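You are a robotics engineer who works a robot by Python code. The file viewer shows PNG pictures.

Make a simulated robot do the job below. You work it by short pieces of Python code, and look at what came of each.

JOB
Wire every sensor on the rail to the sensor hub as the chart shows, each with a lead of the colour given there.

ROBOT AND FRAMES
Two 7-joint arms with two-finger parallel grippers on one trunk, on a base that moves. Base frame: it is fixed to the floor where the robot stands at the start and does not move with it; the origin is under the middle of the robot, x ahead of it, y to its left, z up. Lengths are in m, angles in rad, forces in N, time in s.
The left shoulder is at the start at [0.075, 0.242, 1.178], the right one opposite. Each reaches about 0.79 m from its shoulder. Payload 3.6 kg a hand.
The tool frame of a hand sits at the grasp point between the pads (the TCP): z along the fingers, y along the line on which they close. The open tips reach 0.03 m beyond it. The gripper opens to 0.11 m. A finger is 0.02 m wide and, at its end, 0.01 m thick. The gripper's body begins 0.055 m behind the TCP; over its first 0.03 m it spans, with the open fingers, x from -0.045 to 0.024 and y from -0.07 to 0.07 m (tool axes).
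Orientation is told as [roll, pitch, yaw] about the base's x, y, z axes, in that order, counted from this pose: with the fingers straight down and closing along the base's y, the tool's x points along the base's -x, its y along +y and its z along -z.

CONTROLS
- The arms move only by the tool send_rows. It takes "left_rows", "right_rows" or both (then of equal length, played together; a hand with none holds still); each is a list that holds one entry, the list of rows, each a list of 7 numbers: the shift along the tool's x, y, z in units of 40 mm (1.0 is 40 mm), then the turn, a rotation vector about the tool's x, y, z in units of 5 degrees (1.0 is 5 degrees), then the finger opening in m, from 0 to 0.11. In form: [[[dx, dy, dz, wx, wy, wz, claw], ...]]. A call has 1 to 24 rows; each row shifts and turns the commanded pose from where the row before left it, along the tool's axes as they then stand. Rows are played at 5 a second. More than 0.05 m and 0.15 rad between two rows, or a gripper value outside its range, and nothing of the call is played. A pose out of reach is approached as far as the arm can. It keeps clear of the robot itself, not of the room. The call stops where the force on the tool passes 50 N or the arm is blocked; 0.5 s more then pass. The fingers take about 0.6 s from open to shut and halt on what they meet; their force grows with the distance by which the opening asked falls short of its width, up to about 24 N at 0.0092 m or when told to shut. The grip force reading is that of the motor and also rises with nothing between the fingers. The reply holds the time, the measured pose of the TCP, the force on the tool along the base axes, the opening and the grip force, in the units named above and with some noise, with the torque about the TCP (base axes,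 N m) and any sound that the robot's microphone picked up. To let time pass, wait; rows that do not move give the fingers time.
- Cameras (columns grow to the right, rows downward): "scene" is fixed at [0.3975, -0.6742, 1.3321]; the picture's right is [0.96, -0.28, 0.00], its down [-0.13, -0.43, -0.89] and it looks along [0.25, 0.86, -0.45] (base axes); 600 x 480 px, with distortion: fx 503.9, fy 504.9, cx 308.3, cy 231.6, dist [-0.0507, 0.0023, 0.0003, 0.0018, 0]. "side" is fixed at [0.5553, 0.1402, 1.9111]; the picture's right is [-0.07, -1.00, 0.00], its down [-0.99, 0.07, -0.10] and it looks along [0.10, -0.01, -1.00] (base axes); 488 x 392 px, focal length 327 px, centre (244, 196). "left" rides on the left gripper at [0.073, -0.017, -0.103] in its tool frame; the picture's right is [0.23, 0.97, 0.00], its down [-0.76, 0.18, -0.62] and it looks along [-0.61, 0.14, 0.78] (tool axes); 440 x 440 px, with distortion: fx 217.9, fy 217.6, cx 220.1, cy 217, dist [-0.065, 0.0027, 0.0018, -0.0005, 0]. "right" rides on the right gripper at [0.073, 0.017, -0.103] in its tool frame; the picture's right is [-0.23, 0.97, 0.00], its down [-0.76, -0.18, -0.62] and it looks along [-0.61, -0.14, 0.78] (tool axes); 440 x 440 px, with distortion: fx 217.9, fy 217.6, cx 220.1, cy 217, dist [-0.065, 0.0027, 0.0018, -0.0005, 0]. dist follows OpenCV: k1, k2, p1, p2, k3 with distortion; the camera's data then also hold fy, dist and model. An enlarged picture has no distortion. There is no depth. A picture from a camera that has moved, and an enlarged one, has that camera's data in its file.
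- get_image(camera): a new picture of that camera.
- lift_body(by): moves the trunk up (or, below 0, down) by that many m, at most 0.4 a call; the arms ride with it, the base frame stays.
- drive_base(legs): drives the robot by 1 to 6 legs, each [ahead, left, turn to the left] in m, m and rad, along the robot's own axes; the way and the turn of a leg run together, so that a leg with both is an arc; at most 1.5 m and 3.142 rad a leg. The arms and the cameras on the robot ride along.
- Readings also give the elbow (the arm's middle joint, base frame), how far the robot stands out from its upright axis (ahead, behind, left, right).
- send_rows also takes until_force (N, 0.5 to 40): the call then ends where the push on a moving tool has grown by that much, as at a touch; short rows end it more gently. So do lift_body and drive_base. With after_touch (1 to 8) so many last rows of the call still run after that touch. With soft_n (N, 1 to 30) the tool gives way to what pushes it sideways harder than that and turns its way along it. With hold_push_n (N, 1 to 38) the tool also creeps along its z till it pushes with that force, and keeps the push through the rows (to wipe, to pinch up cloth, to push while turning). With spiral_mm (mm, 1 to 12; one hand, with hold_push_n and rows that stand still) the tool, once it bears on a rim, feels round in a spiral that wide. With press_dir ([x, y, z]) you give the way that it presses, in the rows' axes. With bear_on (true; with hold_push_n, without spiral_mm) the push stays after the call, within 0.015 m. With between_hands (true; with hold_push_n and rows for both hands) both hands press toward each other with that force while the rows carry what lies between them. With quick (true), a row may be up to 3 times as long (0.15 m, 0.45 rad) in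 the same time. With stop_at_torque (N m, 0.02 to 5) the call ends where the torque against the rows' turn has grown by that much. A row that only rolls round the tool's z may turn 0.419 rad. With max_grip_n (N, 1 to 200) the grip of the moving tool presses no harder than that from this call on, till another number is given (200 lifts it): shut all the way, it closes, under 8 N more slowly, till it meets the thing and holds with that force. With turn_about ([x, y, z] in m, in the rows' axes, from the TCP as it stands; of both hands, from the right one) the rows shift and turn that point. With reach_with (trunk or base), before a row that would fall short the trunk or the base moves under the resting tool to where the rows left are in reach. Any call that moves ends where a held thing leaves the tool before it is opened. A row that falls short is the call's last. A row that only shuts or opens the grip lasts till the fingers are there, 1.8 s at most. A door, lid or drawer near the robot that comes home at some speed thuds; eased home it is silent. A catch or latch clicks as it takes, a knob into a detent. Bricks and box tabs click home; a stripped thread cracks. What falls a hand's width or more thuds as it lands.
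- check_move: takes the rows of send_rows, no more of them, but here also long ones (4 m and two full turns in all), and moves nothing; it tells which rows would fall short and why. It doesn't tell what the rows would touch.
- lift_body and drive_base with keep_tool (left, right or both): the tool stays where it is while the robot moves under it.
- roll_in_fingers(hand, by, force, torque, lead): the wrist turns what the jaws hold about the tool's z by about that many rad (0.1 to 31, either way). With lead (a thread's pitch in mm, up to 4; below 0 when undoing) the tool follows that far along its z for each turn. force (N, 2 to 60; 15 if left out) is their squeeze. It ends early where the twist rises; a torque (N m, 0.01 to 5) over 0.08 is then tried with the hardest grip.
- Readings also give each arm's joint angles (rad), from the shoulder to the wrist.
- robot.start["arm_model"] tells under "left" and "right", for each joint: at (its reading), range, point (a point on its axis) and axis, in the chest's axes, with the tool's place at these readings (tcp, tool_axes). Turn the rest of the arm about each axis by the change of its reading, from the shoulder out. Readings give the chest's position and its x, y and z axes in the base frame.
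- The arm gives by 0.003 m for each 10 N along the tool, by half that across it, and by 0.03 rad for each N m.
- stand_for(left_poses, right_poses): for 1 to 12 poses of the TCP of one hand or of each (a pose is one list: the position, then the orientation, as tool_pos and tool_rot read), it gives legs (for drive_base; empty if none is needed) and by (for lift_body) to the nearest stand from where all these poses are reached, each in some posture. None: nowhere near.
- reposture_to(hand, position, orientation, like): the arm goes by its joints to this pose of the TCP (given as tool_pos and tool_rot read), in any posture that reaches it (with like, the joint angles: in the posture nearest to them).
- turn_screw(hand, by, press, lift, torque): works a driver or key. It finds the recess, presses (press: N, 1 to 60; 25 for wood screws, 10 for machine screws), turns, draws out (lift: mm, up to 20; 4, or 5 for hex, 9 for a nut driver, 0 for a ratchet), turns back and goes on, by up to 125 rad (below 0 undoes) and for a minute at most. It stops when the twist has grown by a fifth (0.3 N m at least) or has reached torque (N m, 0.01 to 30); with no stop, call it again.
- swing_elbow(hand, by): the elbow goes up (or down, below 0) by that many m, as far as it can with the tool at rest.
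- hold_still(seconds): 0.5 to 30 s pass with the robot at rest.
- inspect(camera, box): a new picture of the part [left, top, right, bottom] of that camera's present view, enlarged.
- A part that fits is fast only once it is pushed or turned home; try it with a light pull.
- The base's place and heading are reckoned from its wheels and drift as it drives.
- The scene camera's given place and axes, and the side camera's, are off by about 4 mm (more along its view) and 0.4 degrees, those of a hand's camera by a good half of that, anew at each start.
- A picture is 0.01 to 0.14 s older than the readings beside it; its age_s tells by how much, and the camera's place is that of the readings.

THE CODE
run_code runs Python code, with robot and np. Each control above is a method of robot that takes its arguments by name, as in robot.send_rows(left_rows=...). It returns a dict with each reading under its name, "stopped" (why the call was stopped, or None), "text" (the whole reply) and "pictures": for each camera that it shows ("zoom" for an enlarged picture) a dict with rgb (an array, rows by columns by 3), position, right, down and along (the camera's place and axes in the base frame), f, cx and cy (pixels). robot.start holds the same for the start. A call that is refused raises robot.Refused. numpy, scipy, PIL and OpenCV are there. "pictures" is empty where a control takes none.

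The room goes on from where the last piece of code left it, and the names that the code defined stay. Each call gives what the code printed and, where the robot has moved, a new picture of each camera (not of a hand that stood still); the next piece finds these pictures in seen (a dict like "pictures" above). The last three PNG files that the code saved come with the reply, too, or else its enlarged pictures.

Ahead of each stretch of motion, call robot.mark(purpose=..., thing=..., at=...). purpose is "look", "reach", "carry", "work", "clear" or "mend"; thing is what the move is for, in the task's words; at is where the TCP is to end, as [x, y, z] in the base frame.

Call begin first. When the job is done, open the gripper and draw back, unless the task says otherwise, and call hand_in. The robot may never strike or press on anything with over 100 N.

Request:
begin()

```text
The code runs in /workdir/runs/start0.
clock: 0.0
left_tool_pos: [0.3978, 0.292, 1.1804]
left_tool_rot: [0.0, 0.0, 0.002]
left_wrist_force: [-0.1, -1.1, -0.1]
left_wrist_torque: [0.0, 0.01, 0.01]
left_finger_gap: 0.1099
left_grasp_force: 0.2
left_joint angles: [2.498, 1.051, -1.864, 1.977, 2.861, -2.224, 1.716]
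left_elbow: [0.2082, 0.4986, 1.2957]
right_tool_pos: [0.4092, -0.05, 1.1903]
right_tool_rot: [-0.001, 0.003, 0.002]
right_wrist_force: [1.1, 0.5, -0.7]
right_wrist_torque: [0.0, -0.01, 0.04]
right_finger_gap: 0.1099
right_grasp_force: 0.0
right_joint angles: [2.368, 0.361, -1.691, 1.728, -1.595, 1.948, -2.438]
right_elbow: [0.3184, -0.327, 1.3557]
trunk travel left (down, up): [-0.294, 0.469]
robot x, y, heading: [0.0017, 0.0017, 0.002]
stands out: [0.467, 0.27, 0.57, 0.384]
chest position: [0.0571, 0.0015, 1.1813]
chest axes: [[0.9882, 0.0, -0.153], [0.0, 1.0, -0.0001], [0.153, 0.0001, 0.9882]]
at 0 s; pictures: scene, right, left, side
```

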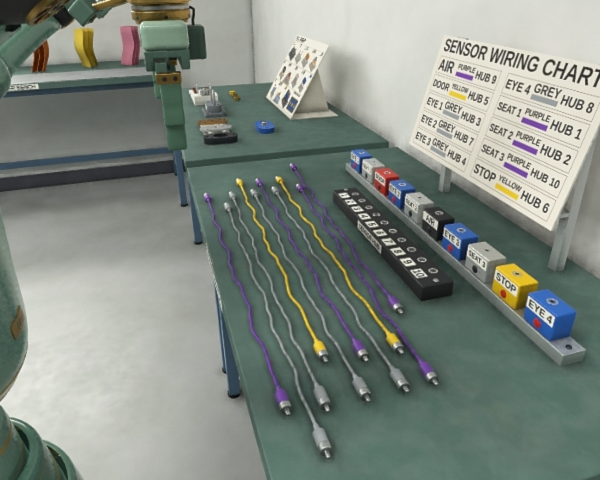

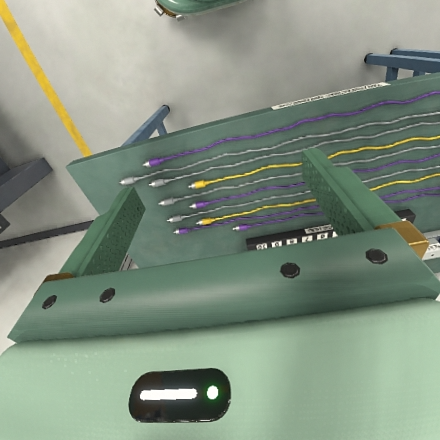

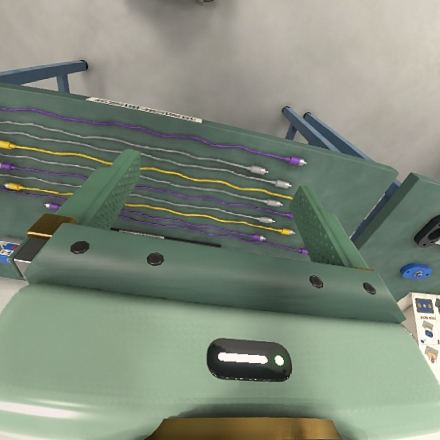

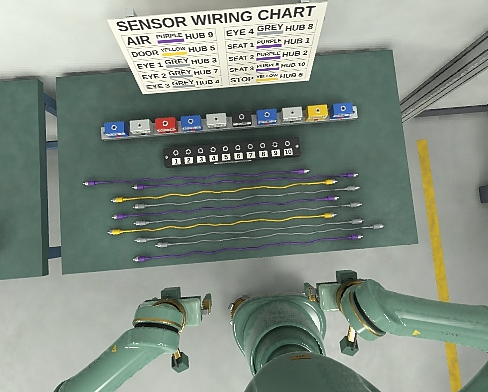

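```python
import numpy as np, cv2, json
from PIL import Image
print(robot.start.keys())
for k,v in robot.start.items():
    if k not in('pictures','text'): print(k,v)
for k,v in robot.start['pictures'].items():
    print(k,{a:b for a,b in v.items() if a!='rgb'})
r=robot.inspect(camera='side',box=[95,0,345,110])
print(r['text'], {a:b for a,b in r['pictures']['zoom'].items() if a!='rgb'}, r['pictures']['zoom']['rgb'].shape)
r=robot.inspect(camera='side',box=[90,90,230,180])
r=robot.inspect(camera='side',box=[225,90,365,180])
```

```text
dict_keys(['stopped', 'text', 'clock', 'left_tool_pos', 'left_tool_rot', 'left_wrist_force', 'left_wrist_torque', 'left_finger_gap', 'left_grasp_force', 'left_joint angles', 'left_elbow', 'right_tool_pos', 'right_tool_rot', 'right_wrist_force', 'right_wrist_torque', 'right_finger_gap', 'right_grasp_force', 'right_joint angles', 'right_elbow', 'trunk travel left (down, up)', 'robot x, y, heading', 'stands out', 'chest position', 'chest axes', 'pictures', 'arm_model'])
stopped None
clock 0.0
left_tool_pos [0.3978, 0.292, 1.1804]
left_tool_rot [0.0, 0.0, 0.002]
left_wrist_force [-0.1, -1.1, -0.1]
left_wrist_torque [0.0, 0.01, 0.01]
left_finger_gap 0.1099
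left_grasp_force 0.2
left_joint angles [2.498, 1.051, -1.864, 1.977, 2.861, -2.224, 1.716]
left_elbow [0.2082, 0.4986, 1.2957]
right_tool_pos [0.4092, -0.05, 1.1903]
right_tool_rot [-0.001, 0.003, 0.002]
right_wrist_force [1.1, 0.5, -0.7]
right_wrist_torque [0.0, -0.01, 0.04]
right_finger_gap 0.1099
right_grasp_force 0.0
right_joint angles [2.368, 0.361, -1.691, 1.728, -1.595, 1.948, -2.438]
right_elbow [0.3184, -0.327, 1.3557]
trunk travel left (down, up) [-0.294, 0.469]
robot x, y, heading [0.0017, 0.0017, 0.002]
stands out [0.467, 0.27, 0.57, 0.384]
chest position [0.0571, 0.0015, 1.1813]
chest axes [[0.9882, 0.0, -0.153], [0.0, 1.0, -0.0001], [0.153, 0.0001, 0.9882]]
arm_model {'left': {'at': [2.49809, 1.05051, -1.86384, 1.97763, 2.8599, -2.22425, 1.71618], 'range': [[-1.15192, 2.96706], [-0.40143, 2.56563], [-2.56563, 2.56563], [0.03491, 2.51327], [-2.86234, 2.86234], [-2.86234, 2.86234], [-3.00197, 3.00197]], 'point': [[0.0194, 0.1735, 0.0002], [0.0194, 0.2416, 0.0002], [0.0473, 0.3228, 0.0375], [0.1336, 0.4984, 0.1387], [0.2009, 0.4442, 0.1821], [0.309, 0.2914, 0.2397], [0.3174, 0.2914, 0.1853]], 'axis': [[0.0, -1.0, -0.0001], [-0.8003, -0.0001, 0.5996], [-0.298, -0.8677, -0.3979], [0.6159, 0.1437, -0.7746], [-0.5519, 0.7804, -0.294], [-0.9236, 0.1243, 0.3626], [-0.1536, 0.0001, 0.9881]], 'slides': [False, False, False, False, False, False, False], 'tcp': [0.3381, 0.2914, 0.0519], 'tool_axes': [[-0.9881, -0.0014, -0.1536], [-0.0014, 1.0, -0.0003], [0.1536, -0.0001, -0.9881]]}, 'right': {'at': [2.36824, 0.36093, -1.69035, 1.7277, -1.59453, 1.94814, -2.43892], 'range': [[-1.15192, 2.96706], [-0.40143, 2.56563], [-2.56563, 2.56563], [0.03491, 2.51327], [-2.86234, 2.86234], [-2.86234, 2.86234], [-3.00197, 3.00197]], 'point': [[0.0194, -0.1738, 0.0002], [0.0194, -0.2419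, 0.0002], [0.0805, -0.2749, 0.0629], [0.2328, -0.325, 0.214], [0.2738, -0.2413, 0.2397], [0.3177, -0.0508, 0.2517], [0.3261, -0.0508, 0.1973]], 'axis': [[0.0, -1.0, -0.0001], [0.7159, 0.0001, -0.6982], [0.6533, -0.3532, 0.6697], [-0.6813, 0.1115, 0.7234], [0.2241, 0.9727, 0.0611], [-0.4771, 0.6606, -0.5797], [0.1526, 0.0001, -0.9883]], 'slides': [False, False, False, False, False, False, False], 'tcp': [0.3467, -0.0508, 0.0639], 'tool_axes': [[-0.9883, -0.0006, -0.1526], [-0.0006, 1.0, 0.0], [0.1526, 0.0001, -0.9883]]}}
scene {'position': array([ 0.3975, -0.6742,  1.3321]), 'right': array([ 0.9594, -0.2821,  0.    ]), 'down': array([-0.1278, -0.4348, -0.8914]), 'along': array([ 0.2514,  0.8552, -0.4532]), 'f': 503.9, 'cx': 308.3, 'cy': 231.6, 'fy': 504.9, 'dist': array([-0.0507,  0.0023,  0.0003,  0.0018,  0.    ]), 'model': 'radial', 'age_s': 0.068}
right {'position': array([ 0.3344, -0.032 ,  1.2936]), 'right': array([2.287e-01, 9.735e-01, 8.000e-04]), 'down': array([ 0.7618, -0.1794,  0.6224]), 'along': array([ 0.6061, -0.1417, -0.7826]), 'f': 217.9, 'cx': 220.1, 'cy': 217.0, 'fy': 217.6, 'dist': array([-0.065 ,  0.0027,  0.0018, -0.0005,  0.    ]), 'model': 'radial', 'age_s': 0.024}
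left {'position': array([0.3257, 0.2756, 1.2834]), 'right': array([-0.2286,  0.9735, -0.0019]), 'down': array([0.7615, 0.1801, 0.6227]), 'along': array([ 0.6066,  0.1409, -0.7824]), 'f': 217.9, 'cx': 220.1, 'cy': 217.0, 'fy': 217.6, 'dist': array([-0.065 ,  0.0027,  0.0018, -0.0005,  0.    ]), 'model': 'radial', 'age_s': 0.025}
side {'position': array([0.5553, 0.1402, 1.9111]), 'right': array([-0.0725, -0.9974,  0.    ]), 'down': array([-0.9927,  0.0721, -0.0969]), 'along': array([ 0.0967, -0.007 , -0.9953]), 'f': 326.6, 'cx': 244.0, 'cy': 196.0, 'age_s': 0.039}
1.95 times; it has an f, cx and cy of its own {'position': array([0.5553, 0.1402, 1.9111]), 'right': array([-0.0725, -0.9974,  0.    ]), 'down': array([-0.9927,  0.0721, -0.0969]), 'along': array([ 0.0967, -0.007 , -0.9953]), 'f': 637.5, 'cx': 290.8, 'cy': 382.6, 'age_s': 0.039} (392, 488, 3)
at 0 s; pictures: 002_zoom.png, 003_zoom.png, 004_zoom.png
```

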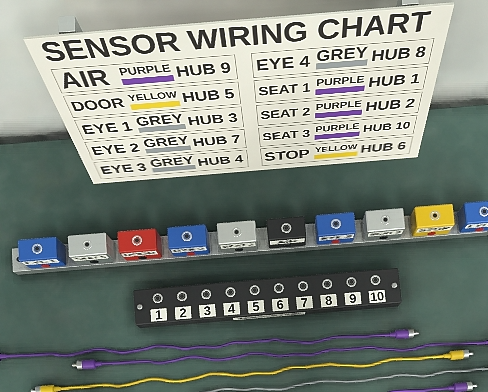

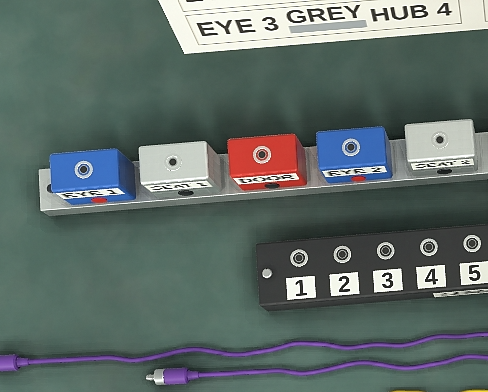

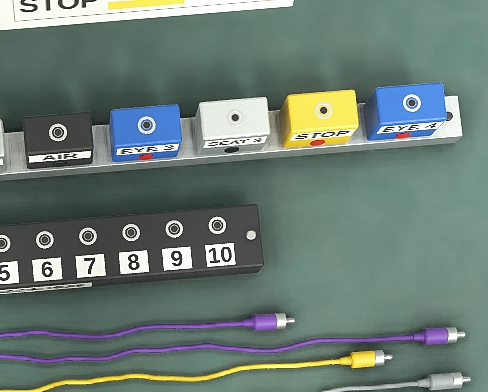

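```python
Z={}
Z['s1']=robot.inspect(camera='scene',box=[330,130,460,234])['pictures']['zoom']
Z['s2']=robot.inspect(camera='scene',box=[420,200,600,370])['pictures']['zoom']
Z['s3']=robot.inspect(camera='scene',box=[260,330,450,470])['pictures']['zoom']
```

```text
at 0 s; pictures: 005_zoom.png, 006_zoom.png, 007_zoom.png
```

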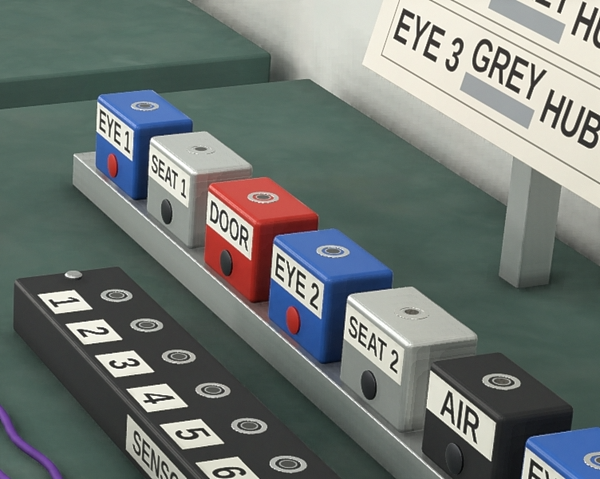

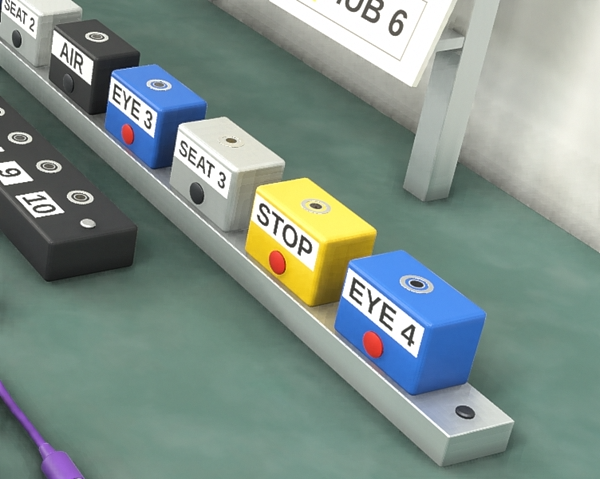

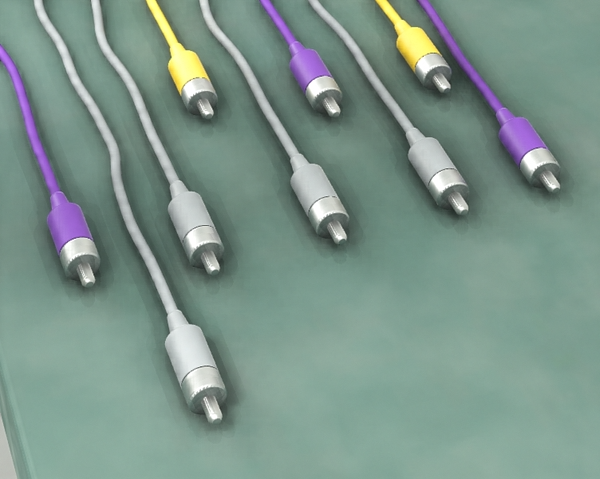

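```python
Z['a1']=robot.inspect(camera='side',box=[70,170,190,270])['pictures']['zoom']
Z['a2']=robot.inspect(camera='side',box=[285,160,405,260])['pictures']['zoom']
Z['s4']=robot.inspect(camera='scene',box=[195,150,325,254])['pictures']['zoom']
```

```text
at 0 s; pictures: 008_zoom.png, 009_zoom.png, 010_zoom.png
```

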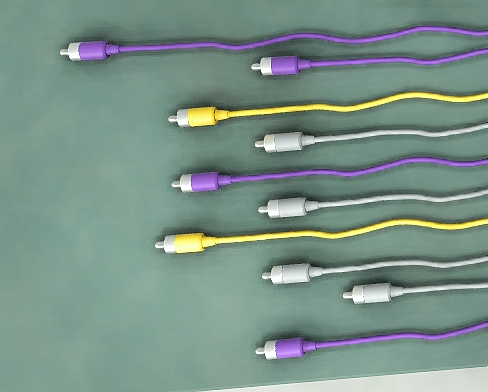

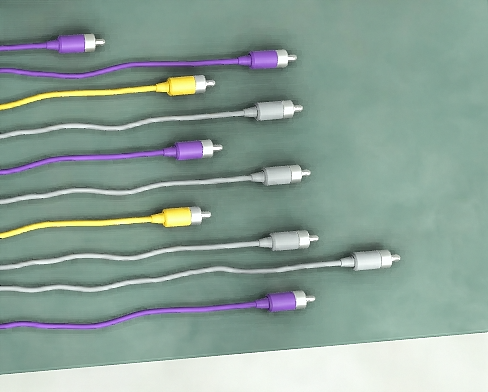

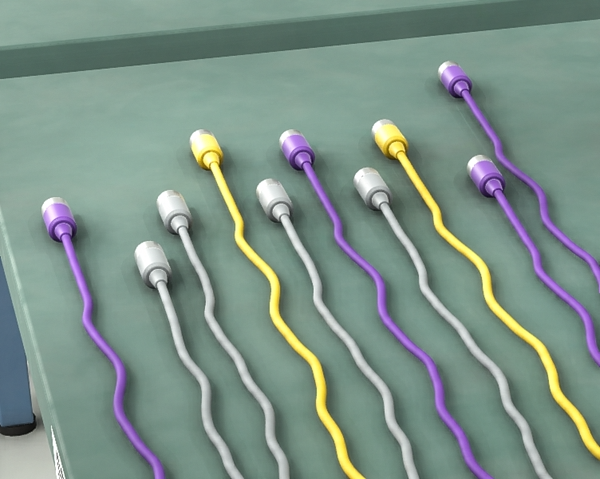

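```python
Z['chart']=robot.inspect(camera='scene',box=[400,30,600,235])['pictures']['zoom']
Z['hubs']=robot.inspect(camera='scene',box=[325,180,470,300])['pictures']['zoom']
Z['huba']=robot.inspect(camera='side',box=[155,100,310,180])['pictures']['zoom']
for k in Z: print(k,Z[k]['f'],Z[k]['cx'],Z[k]['cy'],Z[k]['rgb'].shape, Z[k].keys())
```

```text
s1 2309.4 -99.3 467.5 (479, 600, 3) dict_keys(['position', 'right', 'down', 'along', 'f', 'cx', 'cy', 'age_s', 'rgb'])
s2 1395.8 -266.4 88.9 (479, 600, 3) dict_keys(['position', 'right', 'down', 'along', 'f', 'cx', 'cy', 'age_s', 'rgb'])
s3 1570.1 152.8 -290.0 (479, 600, 3) dict_keys(['position', 'right', 'down', 'along', 'f', 'cx', 'cy', 'age_s', 'rgb'])
a1 1280.2 690.9 101.9 (392, 488, 3) dict_keys(['position', 'right', 'down', 'along', 'f', 'cx', 'cy', 'age_s', 'rgb'])
a2 1280.2 -151.9 141.1 (392, 488, 3) dict_keys(['position', 'right', 'down', 'along', 'f', 'cx', 'cy', 'age_s', 'rgb'])
s4 2313.3 523.0 375.7 (479, 600, 3) dict_keys(['position', 'right', 'down', 'along', 'f', 'cx', 'cy', 'age_s', 'rgb'])
chart 1150.9 -143.3 470.9 (479, 600, 3) dict_keys(['position', 'right', 'down', 'along', 'f', 'cx', 'cy', 'age_s', 'rgb'])
hubs 2003.9 -56.3 205.7 (479, 600, 3) dict_keys(['position', 'right', 'down', 'along', 'f', 'cx', 'cy', 'age_s', 'rgb'])
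huba 1028.2 280.2 372.3 (392, 488, 3) dict_keys(['position', 'right', 'down', 'along', 'f', 'cx', 'cy', 'age_s', 'rgb'])
at 0 s; pictures: 011_zoom.png, 012_zoom.png, 013_zoom.png
```

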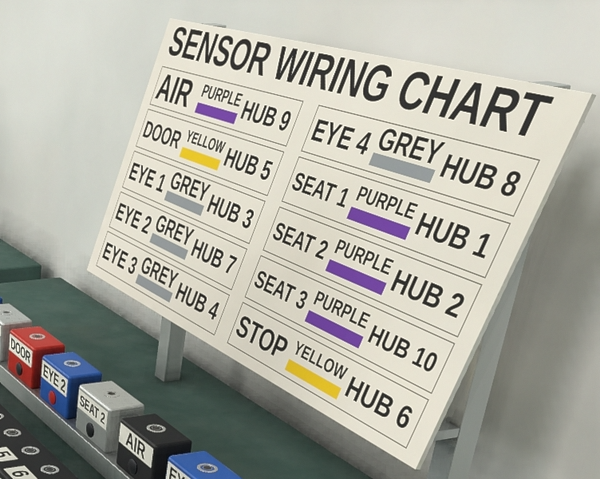

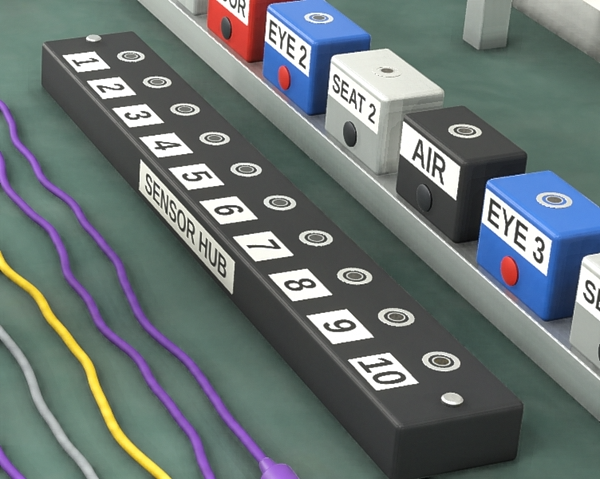

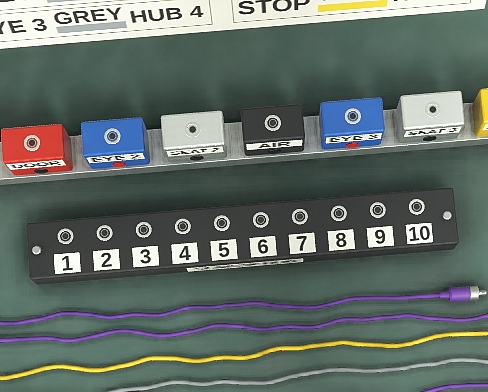

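```python
def ray(c,u,v):
    if c.get('dist') is not None:
        K=np.array([[c['f'],0,c['cx']],[0,c.get('fy',c['f']),c['cy']],[0,0,1]])
        p=cv2.undistortPoints(np.array([[[u,v]]],float),K,np.array(c['dist']))[0,0]
        x,y=p
    else:
        x=(u-c['cx'])/c['f']; y=(v-c['cy'])/c.get('fy',c['f'])
    d=np.array(c['along'])+x*np.array(c['right'])+y*np.array(c['down'])
    return np.array(c['position']),d/np.linalg.norm(d)
def proj(c,P):
    d=np.array(P)-np.array(c['position'])
    x=d@c['right']/(d@c['along']); y=d@c['down']/(d@c['along'])
    if c.get('dist') is not None:
        k1,k2,p1,p2,k3=c['dist']; r2=x*x+y*y; s=1+k1*r2+k2*r2*r2+k3*r2**3
        x,y=x*s+2*p1*x*y+p2*(r2+2*x*x), y*s+p1*(r2+2*y*y)+2*p2*x*y
    return np.array([c['cx']+c['f']*x,c['cy']+c.get('fy',c['f'])*y])
def tri(rays):
    A=np.zeros((3,3));b=np.zeros(3)
    for o,d in rays:
        M=np.eye(3)-np.outer(d,d);A+=M;b+=M@o
    P=np.linalg.solve(A,b)
    return P,[np.linalg.norm(np.cross(P-o,d)) for o,d in rays]
def onz(c,u,v,z):
    o,d=ray(c,u,v); return o+d*(z-o[2])/d[2]
np.set_printoptions(precision=4,suppress=True,linewidth=150)
hs=[(131,56),(157,82),(184,109),(214,138),(246,170),(279,202),(316,238),(355,276),(396,317),(440,361)]
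ha=[(65,236),(104,233),(143,229.5),(182.5,226.5),(221.5,223),(260.5,220),(299.5,216.5),(338.5,213),(377.5,210),(416.5,207)]
for i in range(10):
    print('hub',i+1,*tri([ray(Z['hubs'],*hs[i]),ray(Z['huba'],*ha[i])]))
for n,s,a in [('door',('s1',262,198),(31,142)),('eye2',('s1',333,251),(112,136)),('seat2',('s1',411,312),(192,129)),('air',('s1',501,381),(272.5,123)),('eye3',('s2',159,85),(352.5,116)),('seat3',('s2',232,140),(432,110))]:
    print(n,*tri([ray(Z[s[0]],s[1],s[2]),ray(Z['huba'],*a)]))
# right-hand pin tips
tips_s={10:(88,284),9:(215,420),8:(213,271),7:(208,116),6:(340,241),5:(334,115),4:(462,212),3:(445,90),2:(555,190)}
tips_a={10:(315,299),9:(400,258),8:(318,238),7:(210,214),6:(310,173),5:(222,148),4:(302,108),3:(215,83),2:(297,58)}
for k in tips_s: print(k,*tri([ray(Z['s3'],*tips_s[k]),ray(Z['a2'],*tips_a[k])]))
```

```text
hub 1 [0.8117 0.3428 0.8756] [np.float64(0.00019878312550164243), np.float64(0.00019878312550152203)]
hub 2 [0.812  0.3028 0.8755] [np.float64(0.00011959343250088479), np.float64(0.00011959343250094793)]
hub 3 [0.8124 0.2627 0.8759] [np.float64(0.00042908415054639614), np.float64(0.00042908415054626517)]
hub 4 [0.8127 0.222  0.8763] [np.float64(0.000231926410100134), np.float64(0.00023192641010030495)]
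hub 5 [0.8135 0.1819 0.8757] [np.float64(0.00025996202912554207), np.float64(0.0002599620291259519)]
hub 6 [0.8136 0.1418 0.8765] [np.float64(0.00024216145970881), np.float64(0.00024216145970874204)]
hub 7 [0.8145 0.1016 0.8763] [np.float64(0.00014749170733366682), np.float64(0.00014749170733380126)]
hub 8 [0.8152 0.0614 0.8764] [np.float64(0.0001887980377322062), np.float64(0.00018879803773227776)]
hub 9 [0.8154 0.0212 0.8765] [np.float64(0.00020328742166071572), np.float64(0.00020328742166088854)]
hub 10 [ 0.8155 -0.0189  0.8768] [np.float64(0.0002580514175675898), np.float64(0.00025805141756758953)]
door [0.9003 0.3649 0.9112] [np.float64(0.000703035659649653), np.float64(0.0007030356596494516)]
eye2 [0.9008 0.2835 0.9122] [np.float64(0.00012820681568710923), np.float64(0.00012820681568733567)]
seat2 [0.9019 0.2035 0.9124] [np.float64(0.0004166534039612494), np.float64(0.0004166534039613385)]
air [0.9024 0.1227 0.9129] [np.float64(4.793187090226158e-05), np.float64(4.793187090236761e-05)]
eye3 [0.9038 0.0425 0.9129] [np.float64(6.545954095066408e-05), np.float64(6.545954095089043e-05)]
seat3 [ 0.9047 -0.0376  0.9133] [np.float64(0.0006497521028915477), np.float64(0.0006497521028916817)]
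10 [ 0.4997 -0.2396  0.8536] [np.float64(0.000824819779386641), np.float64(0.0008248197793866679)]
9 [ 0.5278 -0.3127  0.8538] [np.float64(0.0009627926431824003), np.float64(0.0009627926431823381)]
8 [ 0.5489 -0.2472  0.8537] [np.float64(0.0010851587092739075), np.float64(0.001085158709274068)]
7 [ 0.5752 -0.1607  0.8529] [np.float64(0.0009802567292917488), np.float64(0.0009802567292915918)]
6 [ 0.603  -0.2465  0.8534] [np.float64(0.0008964806475922754), np.float64(0.0008964806475922597)]
5 [ 0.6291 -0.1761  0.8531] [np.float64(0.0007795344930669024), np.float64(0.0007795344930667181)]
4 [ 0.6575 -0.2457  0.8532] [np.float64(0.0008314581772482606), np.float64(0.0008314581772482288)]
3 [ 0.6837 -0.1755  0.8537] [np.float64(0.0007704992019376551), np.float64(0.0007704992019380032)]
2 [ 0.6999 -0.2459  0.8539] [np.float64(0.0005037850172154687), np.float64(0.0005037850172155931)]
at 0 s; pictures: none, as the robot has not moved
```

```python
def zoom(cam,cx,cy,w):
    H,W={'side':(392,488),'scene':(480,600),'left':(440,440),'right':(440,440)}[cam]
    h=w*H/W
    return robot.inspect(camera=cam,box=[int(round(cx-w/2)),int(round(cy-h/2)),int(round(cx+w/2)),int(round(cy+h/2))])['pictures']['zoom']
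def up(img,name,s=2):
    Image.fromarray(cv2.resize(img,None,fx=s,fy=s,interpolation=cv2.INTER_CUBIC)).save(name)
Z['p1']=zoom('side',350,208,80); up(Z['p1']['rgb'],'p1.png')
Z['p2']=zoom('scene',322,425,100); up(Z['p2']['rgb'],'p2.png')
Z['p3']=zoom('scene',420,275,100); up(Z['p3']['rgb'],'p3.png')
for k in ['p1','p2','p3']: print(Z[k]['f'],Z[k]['cx'],Z[k]['cy'])
```

```text
1992.2 -402.6 122.8
2949.7 220.1 -900.3
3001.4 -367.6 -20.0
at 0 s; pictures: p1.png, p2.png, p3.png
```

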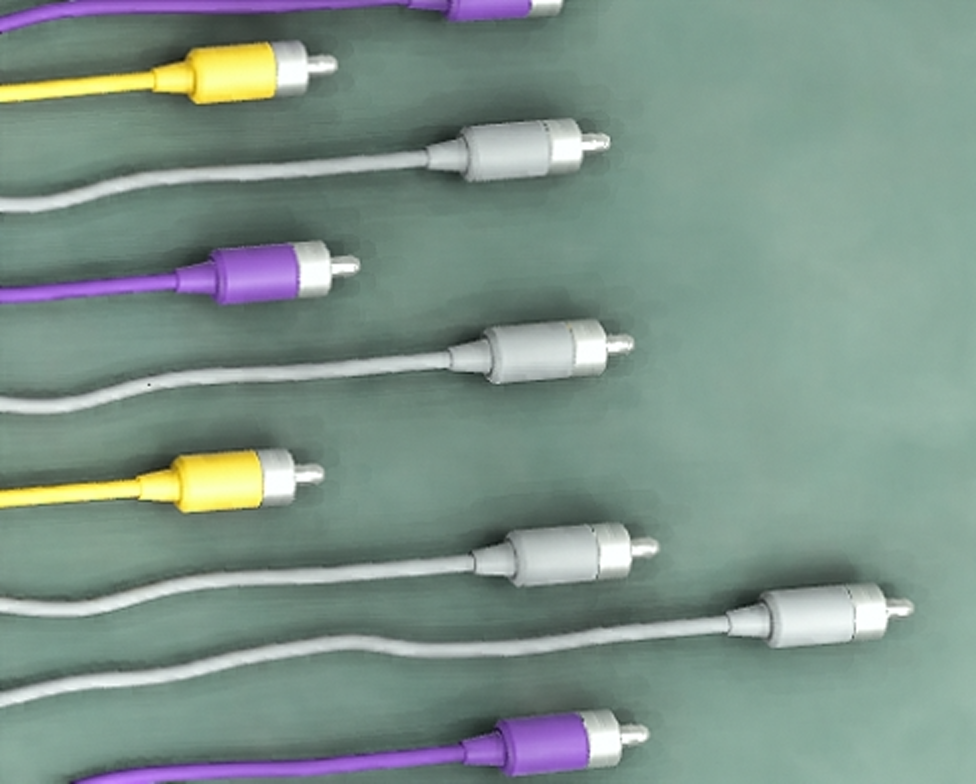

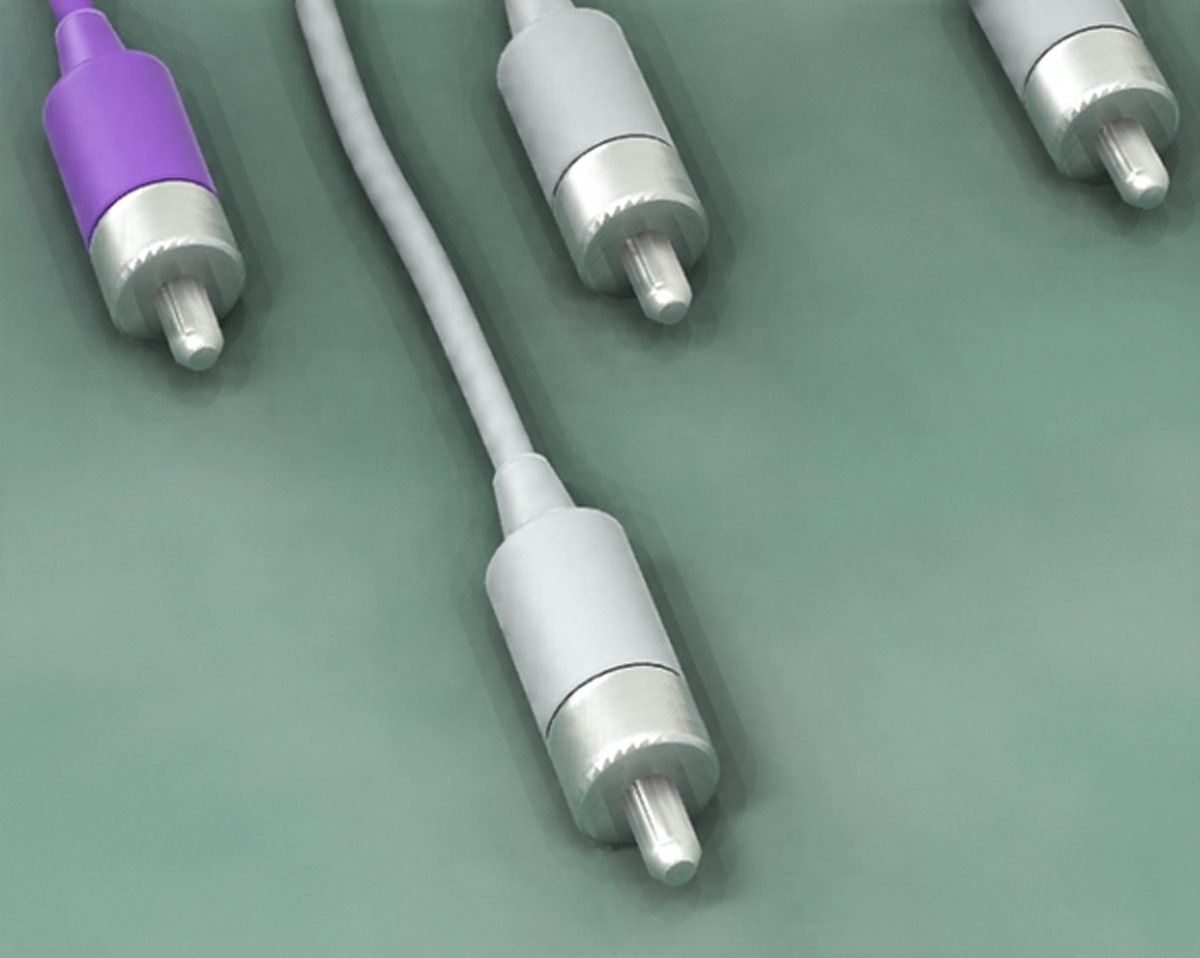

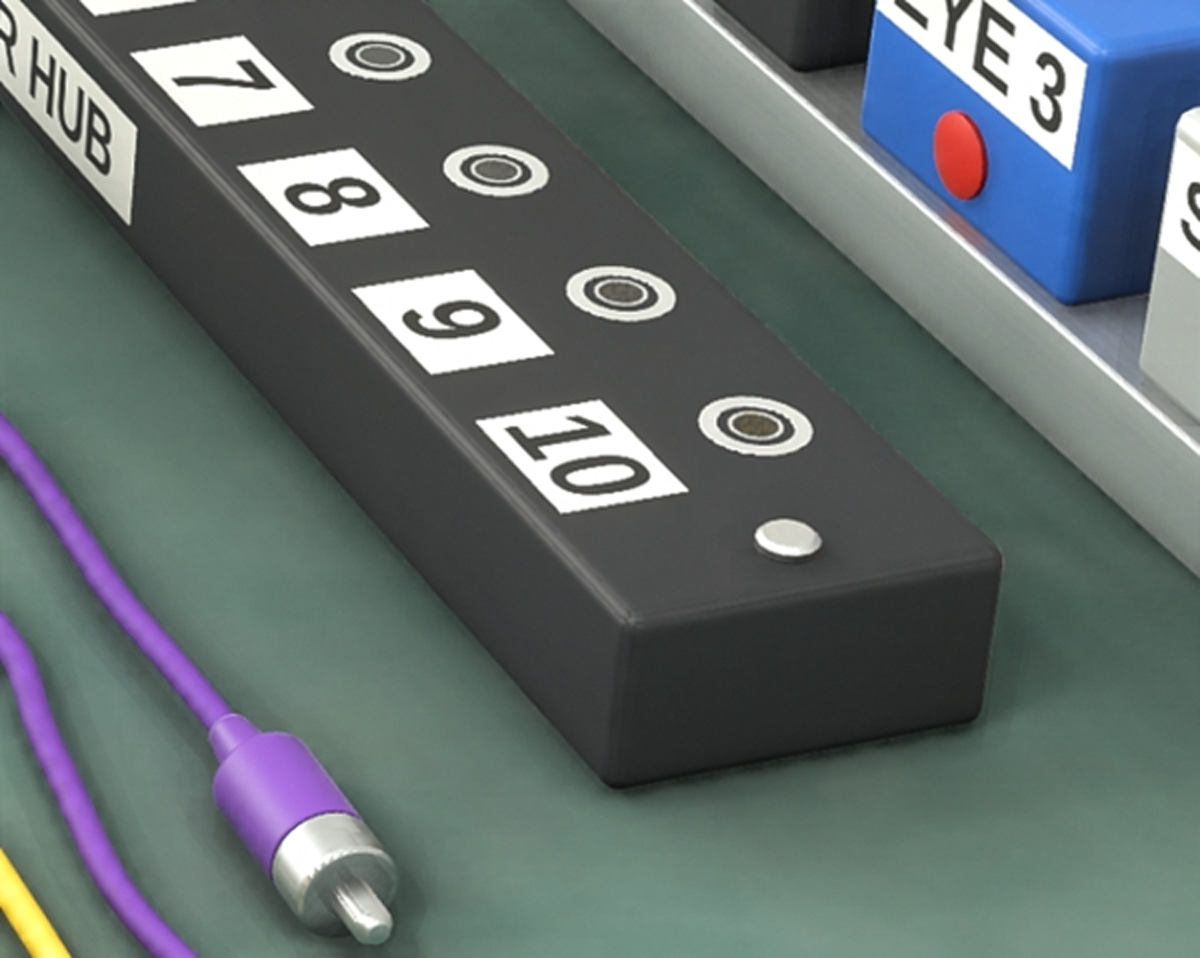

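```python
Z['g1']=zoom('scene',160,90,220); up(Z['g1']['rgb'],'g1.png',1.6)
Z['g2']=zoom('side',250,325,240); up(Z['g2']['rgb'],'g2.png',2)
Z['g3']=zoom('right',220,190,240); up(Z['g3']['rgb'],'g3.png',2)
sd=robot.start['pictures']['side']; sc=robot.start['pictures']['scene']
for p in [(62,273),(417,243),(56,79),(394,50)]: print(onz(sd,*p,0.845))
print('chart', tri([ray(sd,108,20),ray(sc,445,36)]), tri([ray(sd,142,94),ray(sc,409,143)]), tri([ray(sd,309,81),ray(sc,551,231)]))
```

```text
Traceback (most recent call last):
  File "code7", line 3, in <module>
    Z['g2']=zoom('side',250,325,240); up(Z['g2']['rgb'],'g2.png',2)
            ~~~~^^^^^^^^^^^^^^^^^^^^
  File "code6", line 5, in zoom
    return robot.inspect(camera=cam,box=[int(round(cx-w/2)),int(round(cy-h/2)),int(round(cx+w/2)),int(round(cy+h/2))])['pictures']['zoom']
           ~~~~~~~~~~~~~^^^^^^^^^^^^^^^^^^^^^^^^^^^^^^^^^^^^^^^^^^^^^^^^^^^^^^^^^^^^^^^^^^^^^^^^^^^^^^^^^^^^^^^^^^^^^^
Refused: 421 is not a number from 0 to 392
at 0 s; pictures: g1.png
```

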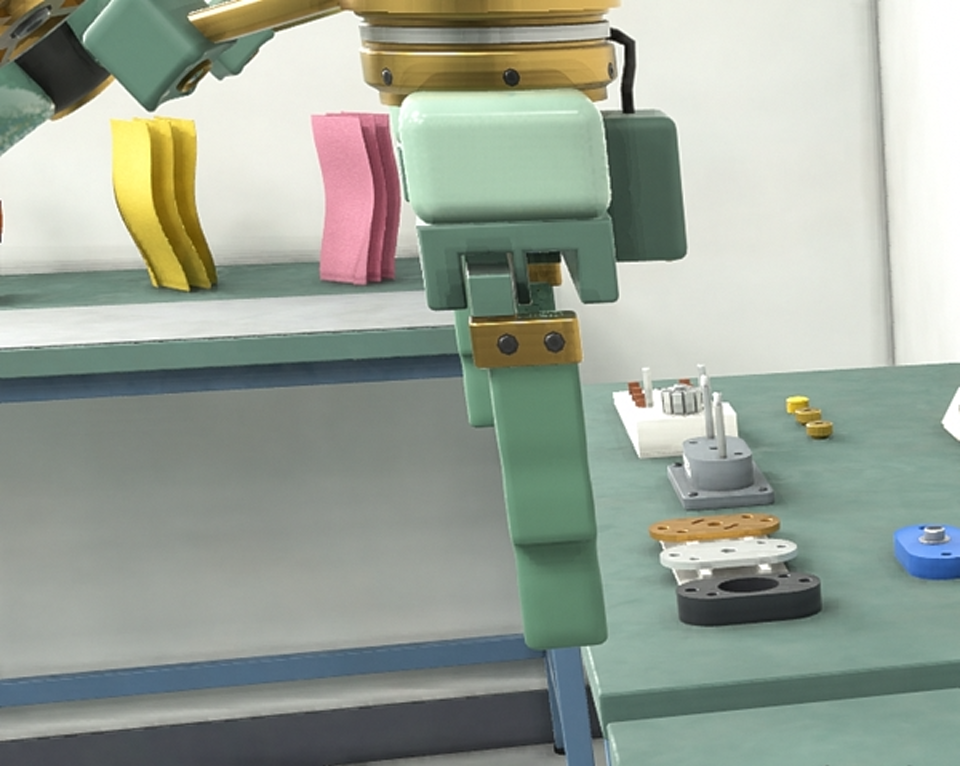

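```python
def zoom(cam,cx,cy,w):
    H,W={'side':(392,488),'scene':(480,600),'left':(440,440),'right':(440,440)}[cam]
    h=w*H/W
    cx=min(max(cx,w/2),W-w/2); cy=min(max(cy,h/2),H-h/2)
    return robot.inspect(camera=cam,box=[int(round(cx-w/2)),int(round(cy-h/2)),int(round(cx+w/2)),int(round(cy+h/2))])['pictures']['zoom']
Z['g2']=zoom('side',250,325,240); up(Z['g2']['rgb'],'g2.png',2)
Z['g3']=zoom('right',220,190,280); up(Z['g3']['rgb'],'g3.png',2)
Z['g4']=zoom('scene',110,60,220); up(Z['g4']['rgb'],'g4.png',1.6)
sd=robot.start['pictures']['side']; sc=robot.start['pictures']['scene']
for p in [(62,273),(417,243),(56,79),(394,50)]: print(onz(sd,*p,0.845))
print('chart', tri([ray(sd,108,20),ray(sc,445,36)]), tri([ray(sd,142,94),ray(sc,409,143)]), tri([ray(sd,309,81),ray(sc,551,231)]))
```

```text
[0.4538 0.7327 0.845 ]
[ 0.466  -0.4143  0.845 ]
[1.1036 0.741  0.845 ]
[ 1.1233 -0.4167  0.845 ]
chart (array([1.0451, 0.4139, 1.2128]), [np.float64(0.00025890461656128614), np.float64(0.0002589046165613903)]) (array([0.978 , 0.4172, 0.9625]), [np.float64(0.0006385598985222718), np.float64(0.0006385598985219034)]) (array([ 0.982 , -0.088 ,  0.9632]), [np.float64(0.0009102479789207242), np.float64(0.0009102479789207183)])
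at 0 s; pictures: g2.png, g3.png, g4.png
```

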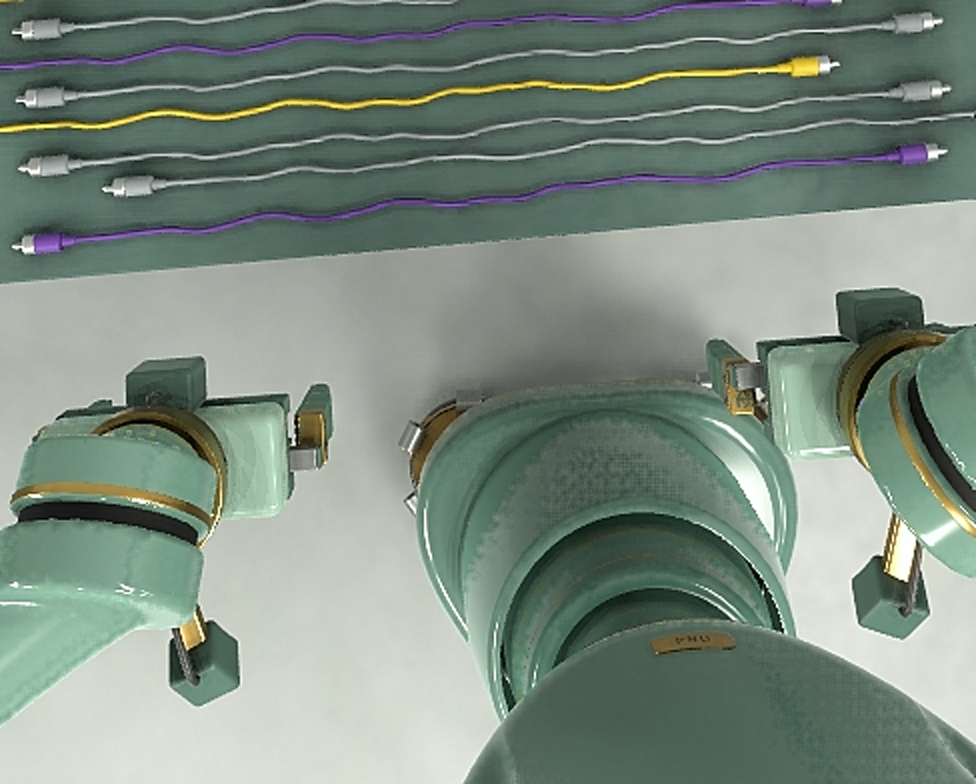

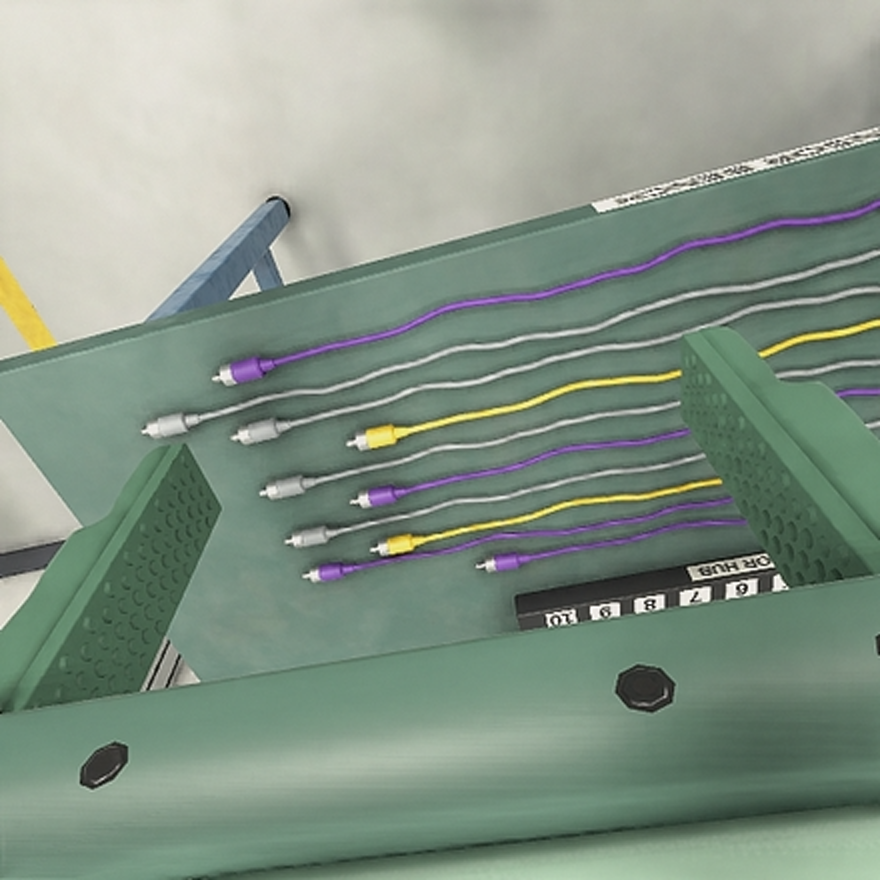

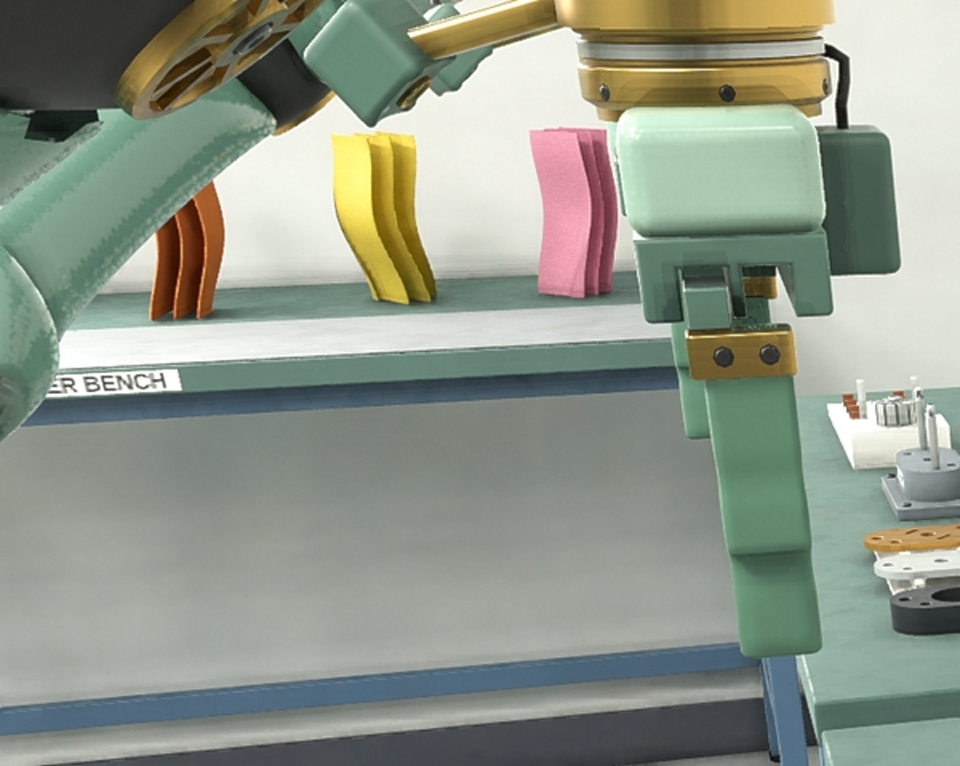

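```python
Z['L1']=zoom('side',122,200,90); up(Z['L1']['rgb'],'L1.png',2)
Z['L2']=zoom('side',135,240,80); up(Z['L2']['rgb'],'L2.png',2)
Z['R1']=zoom('side',333,185,80); up(Z['R1']['rgb'],'R1.png',2)
```

```text
at 0 s; pictures: L1.png, L2.png, R1.png
```

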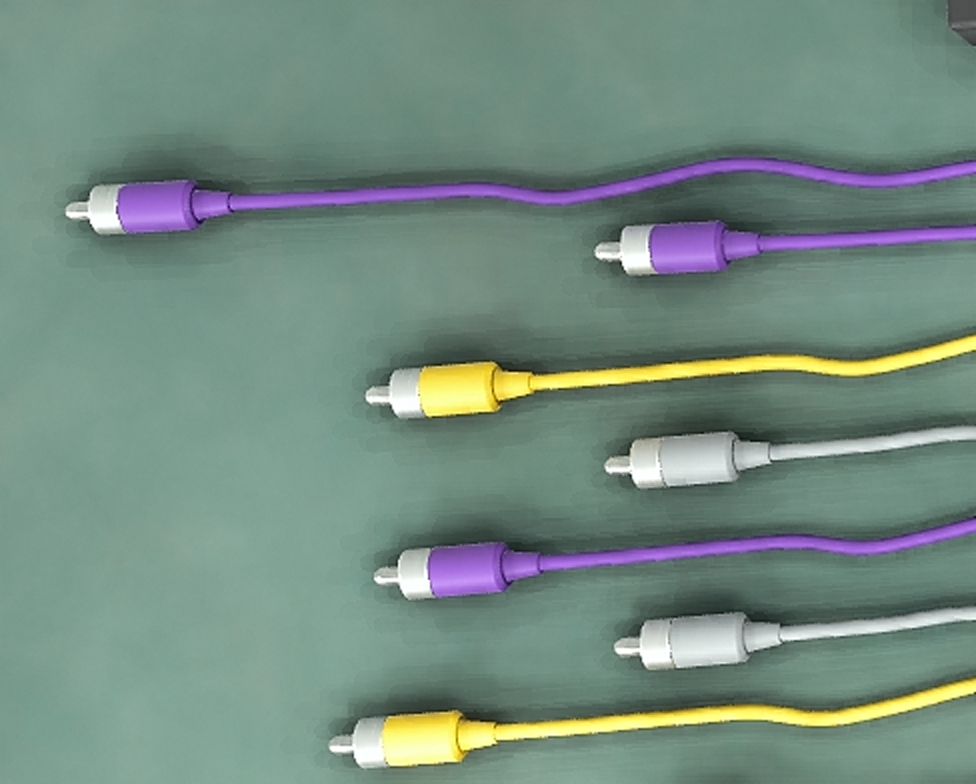

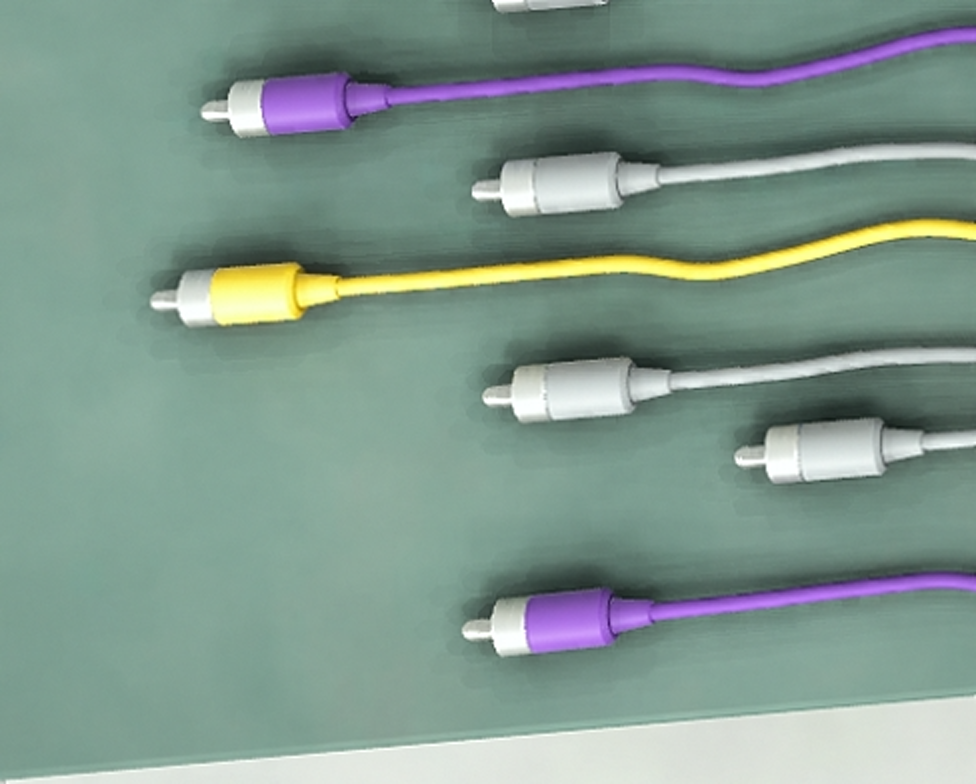

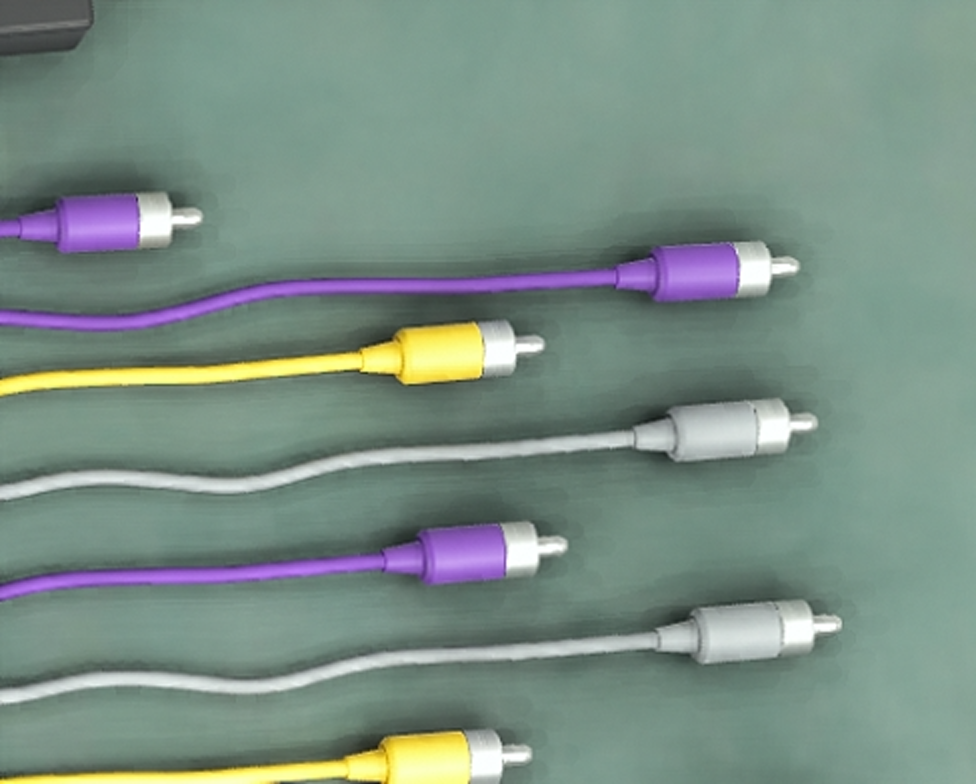

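```python
Z['hl']=zoom('left',275,205,110); up(Z['hl']['rgb'],'hl.png',2)
Z['hr']=zoom('right',180,195,140); up(Z['hr']['rgb'],'hr.png',2)
Z['s5']=zoom('scene',255,190,120); up(Z['s5']['rgb'],'s5.png',2)
```

```text
at 0 s; pictures: hl.png, hr.png, s5.png
```

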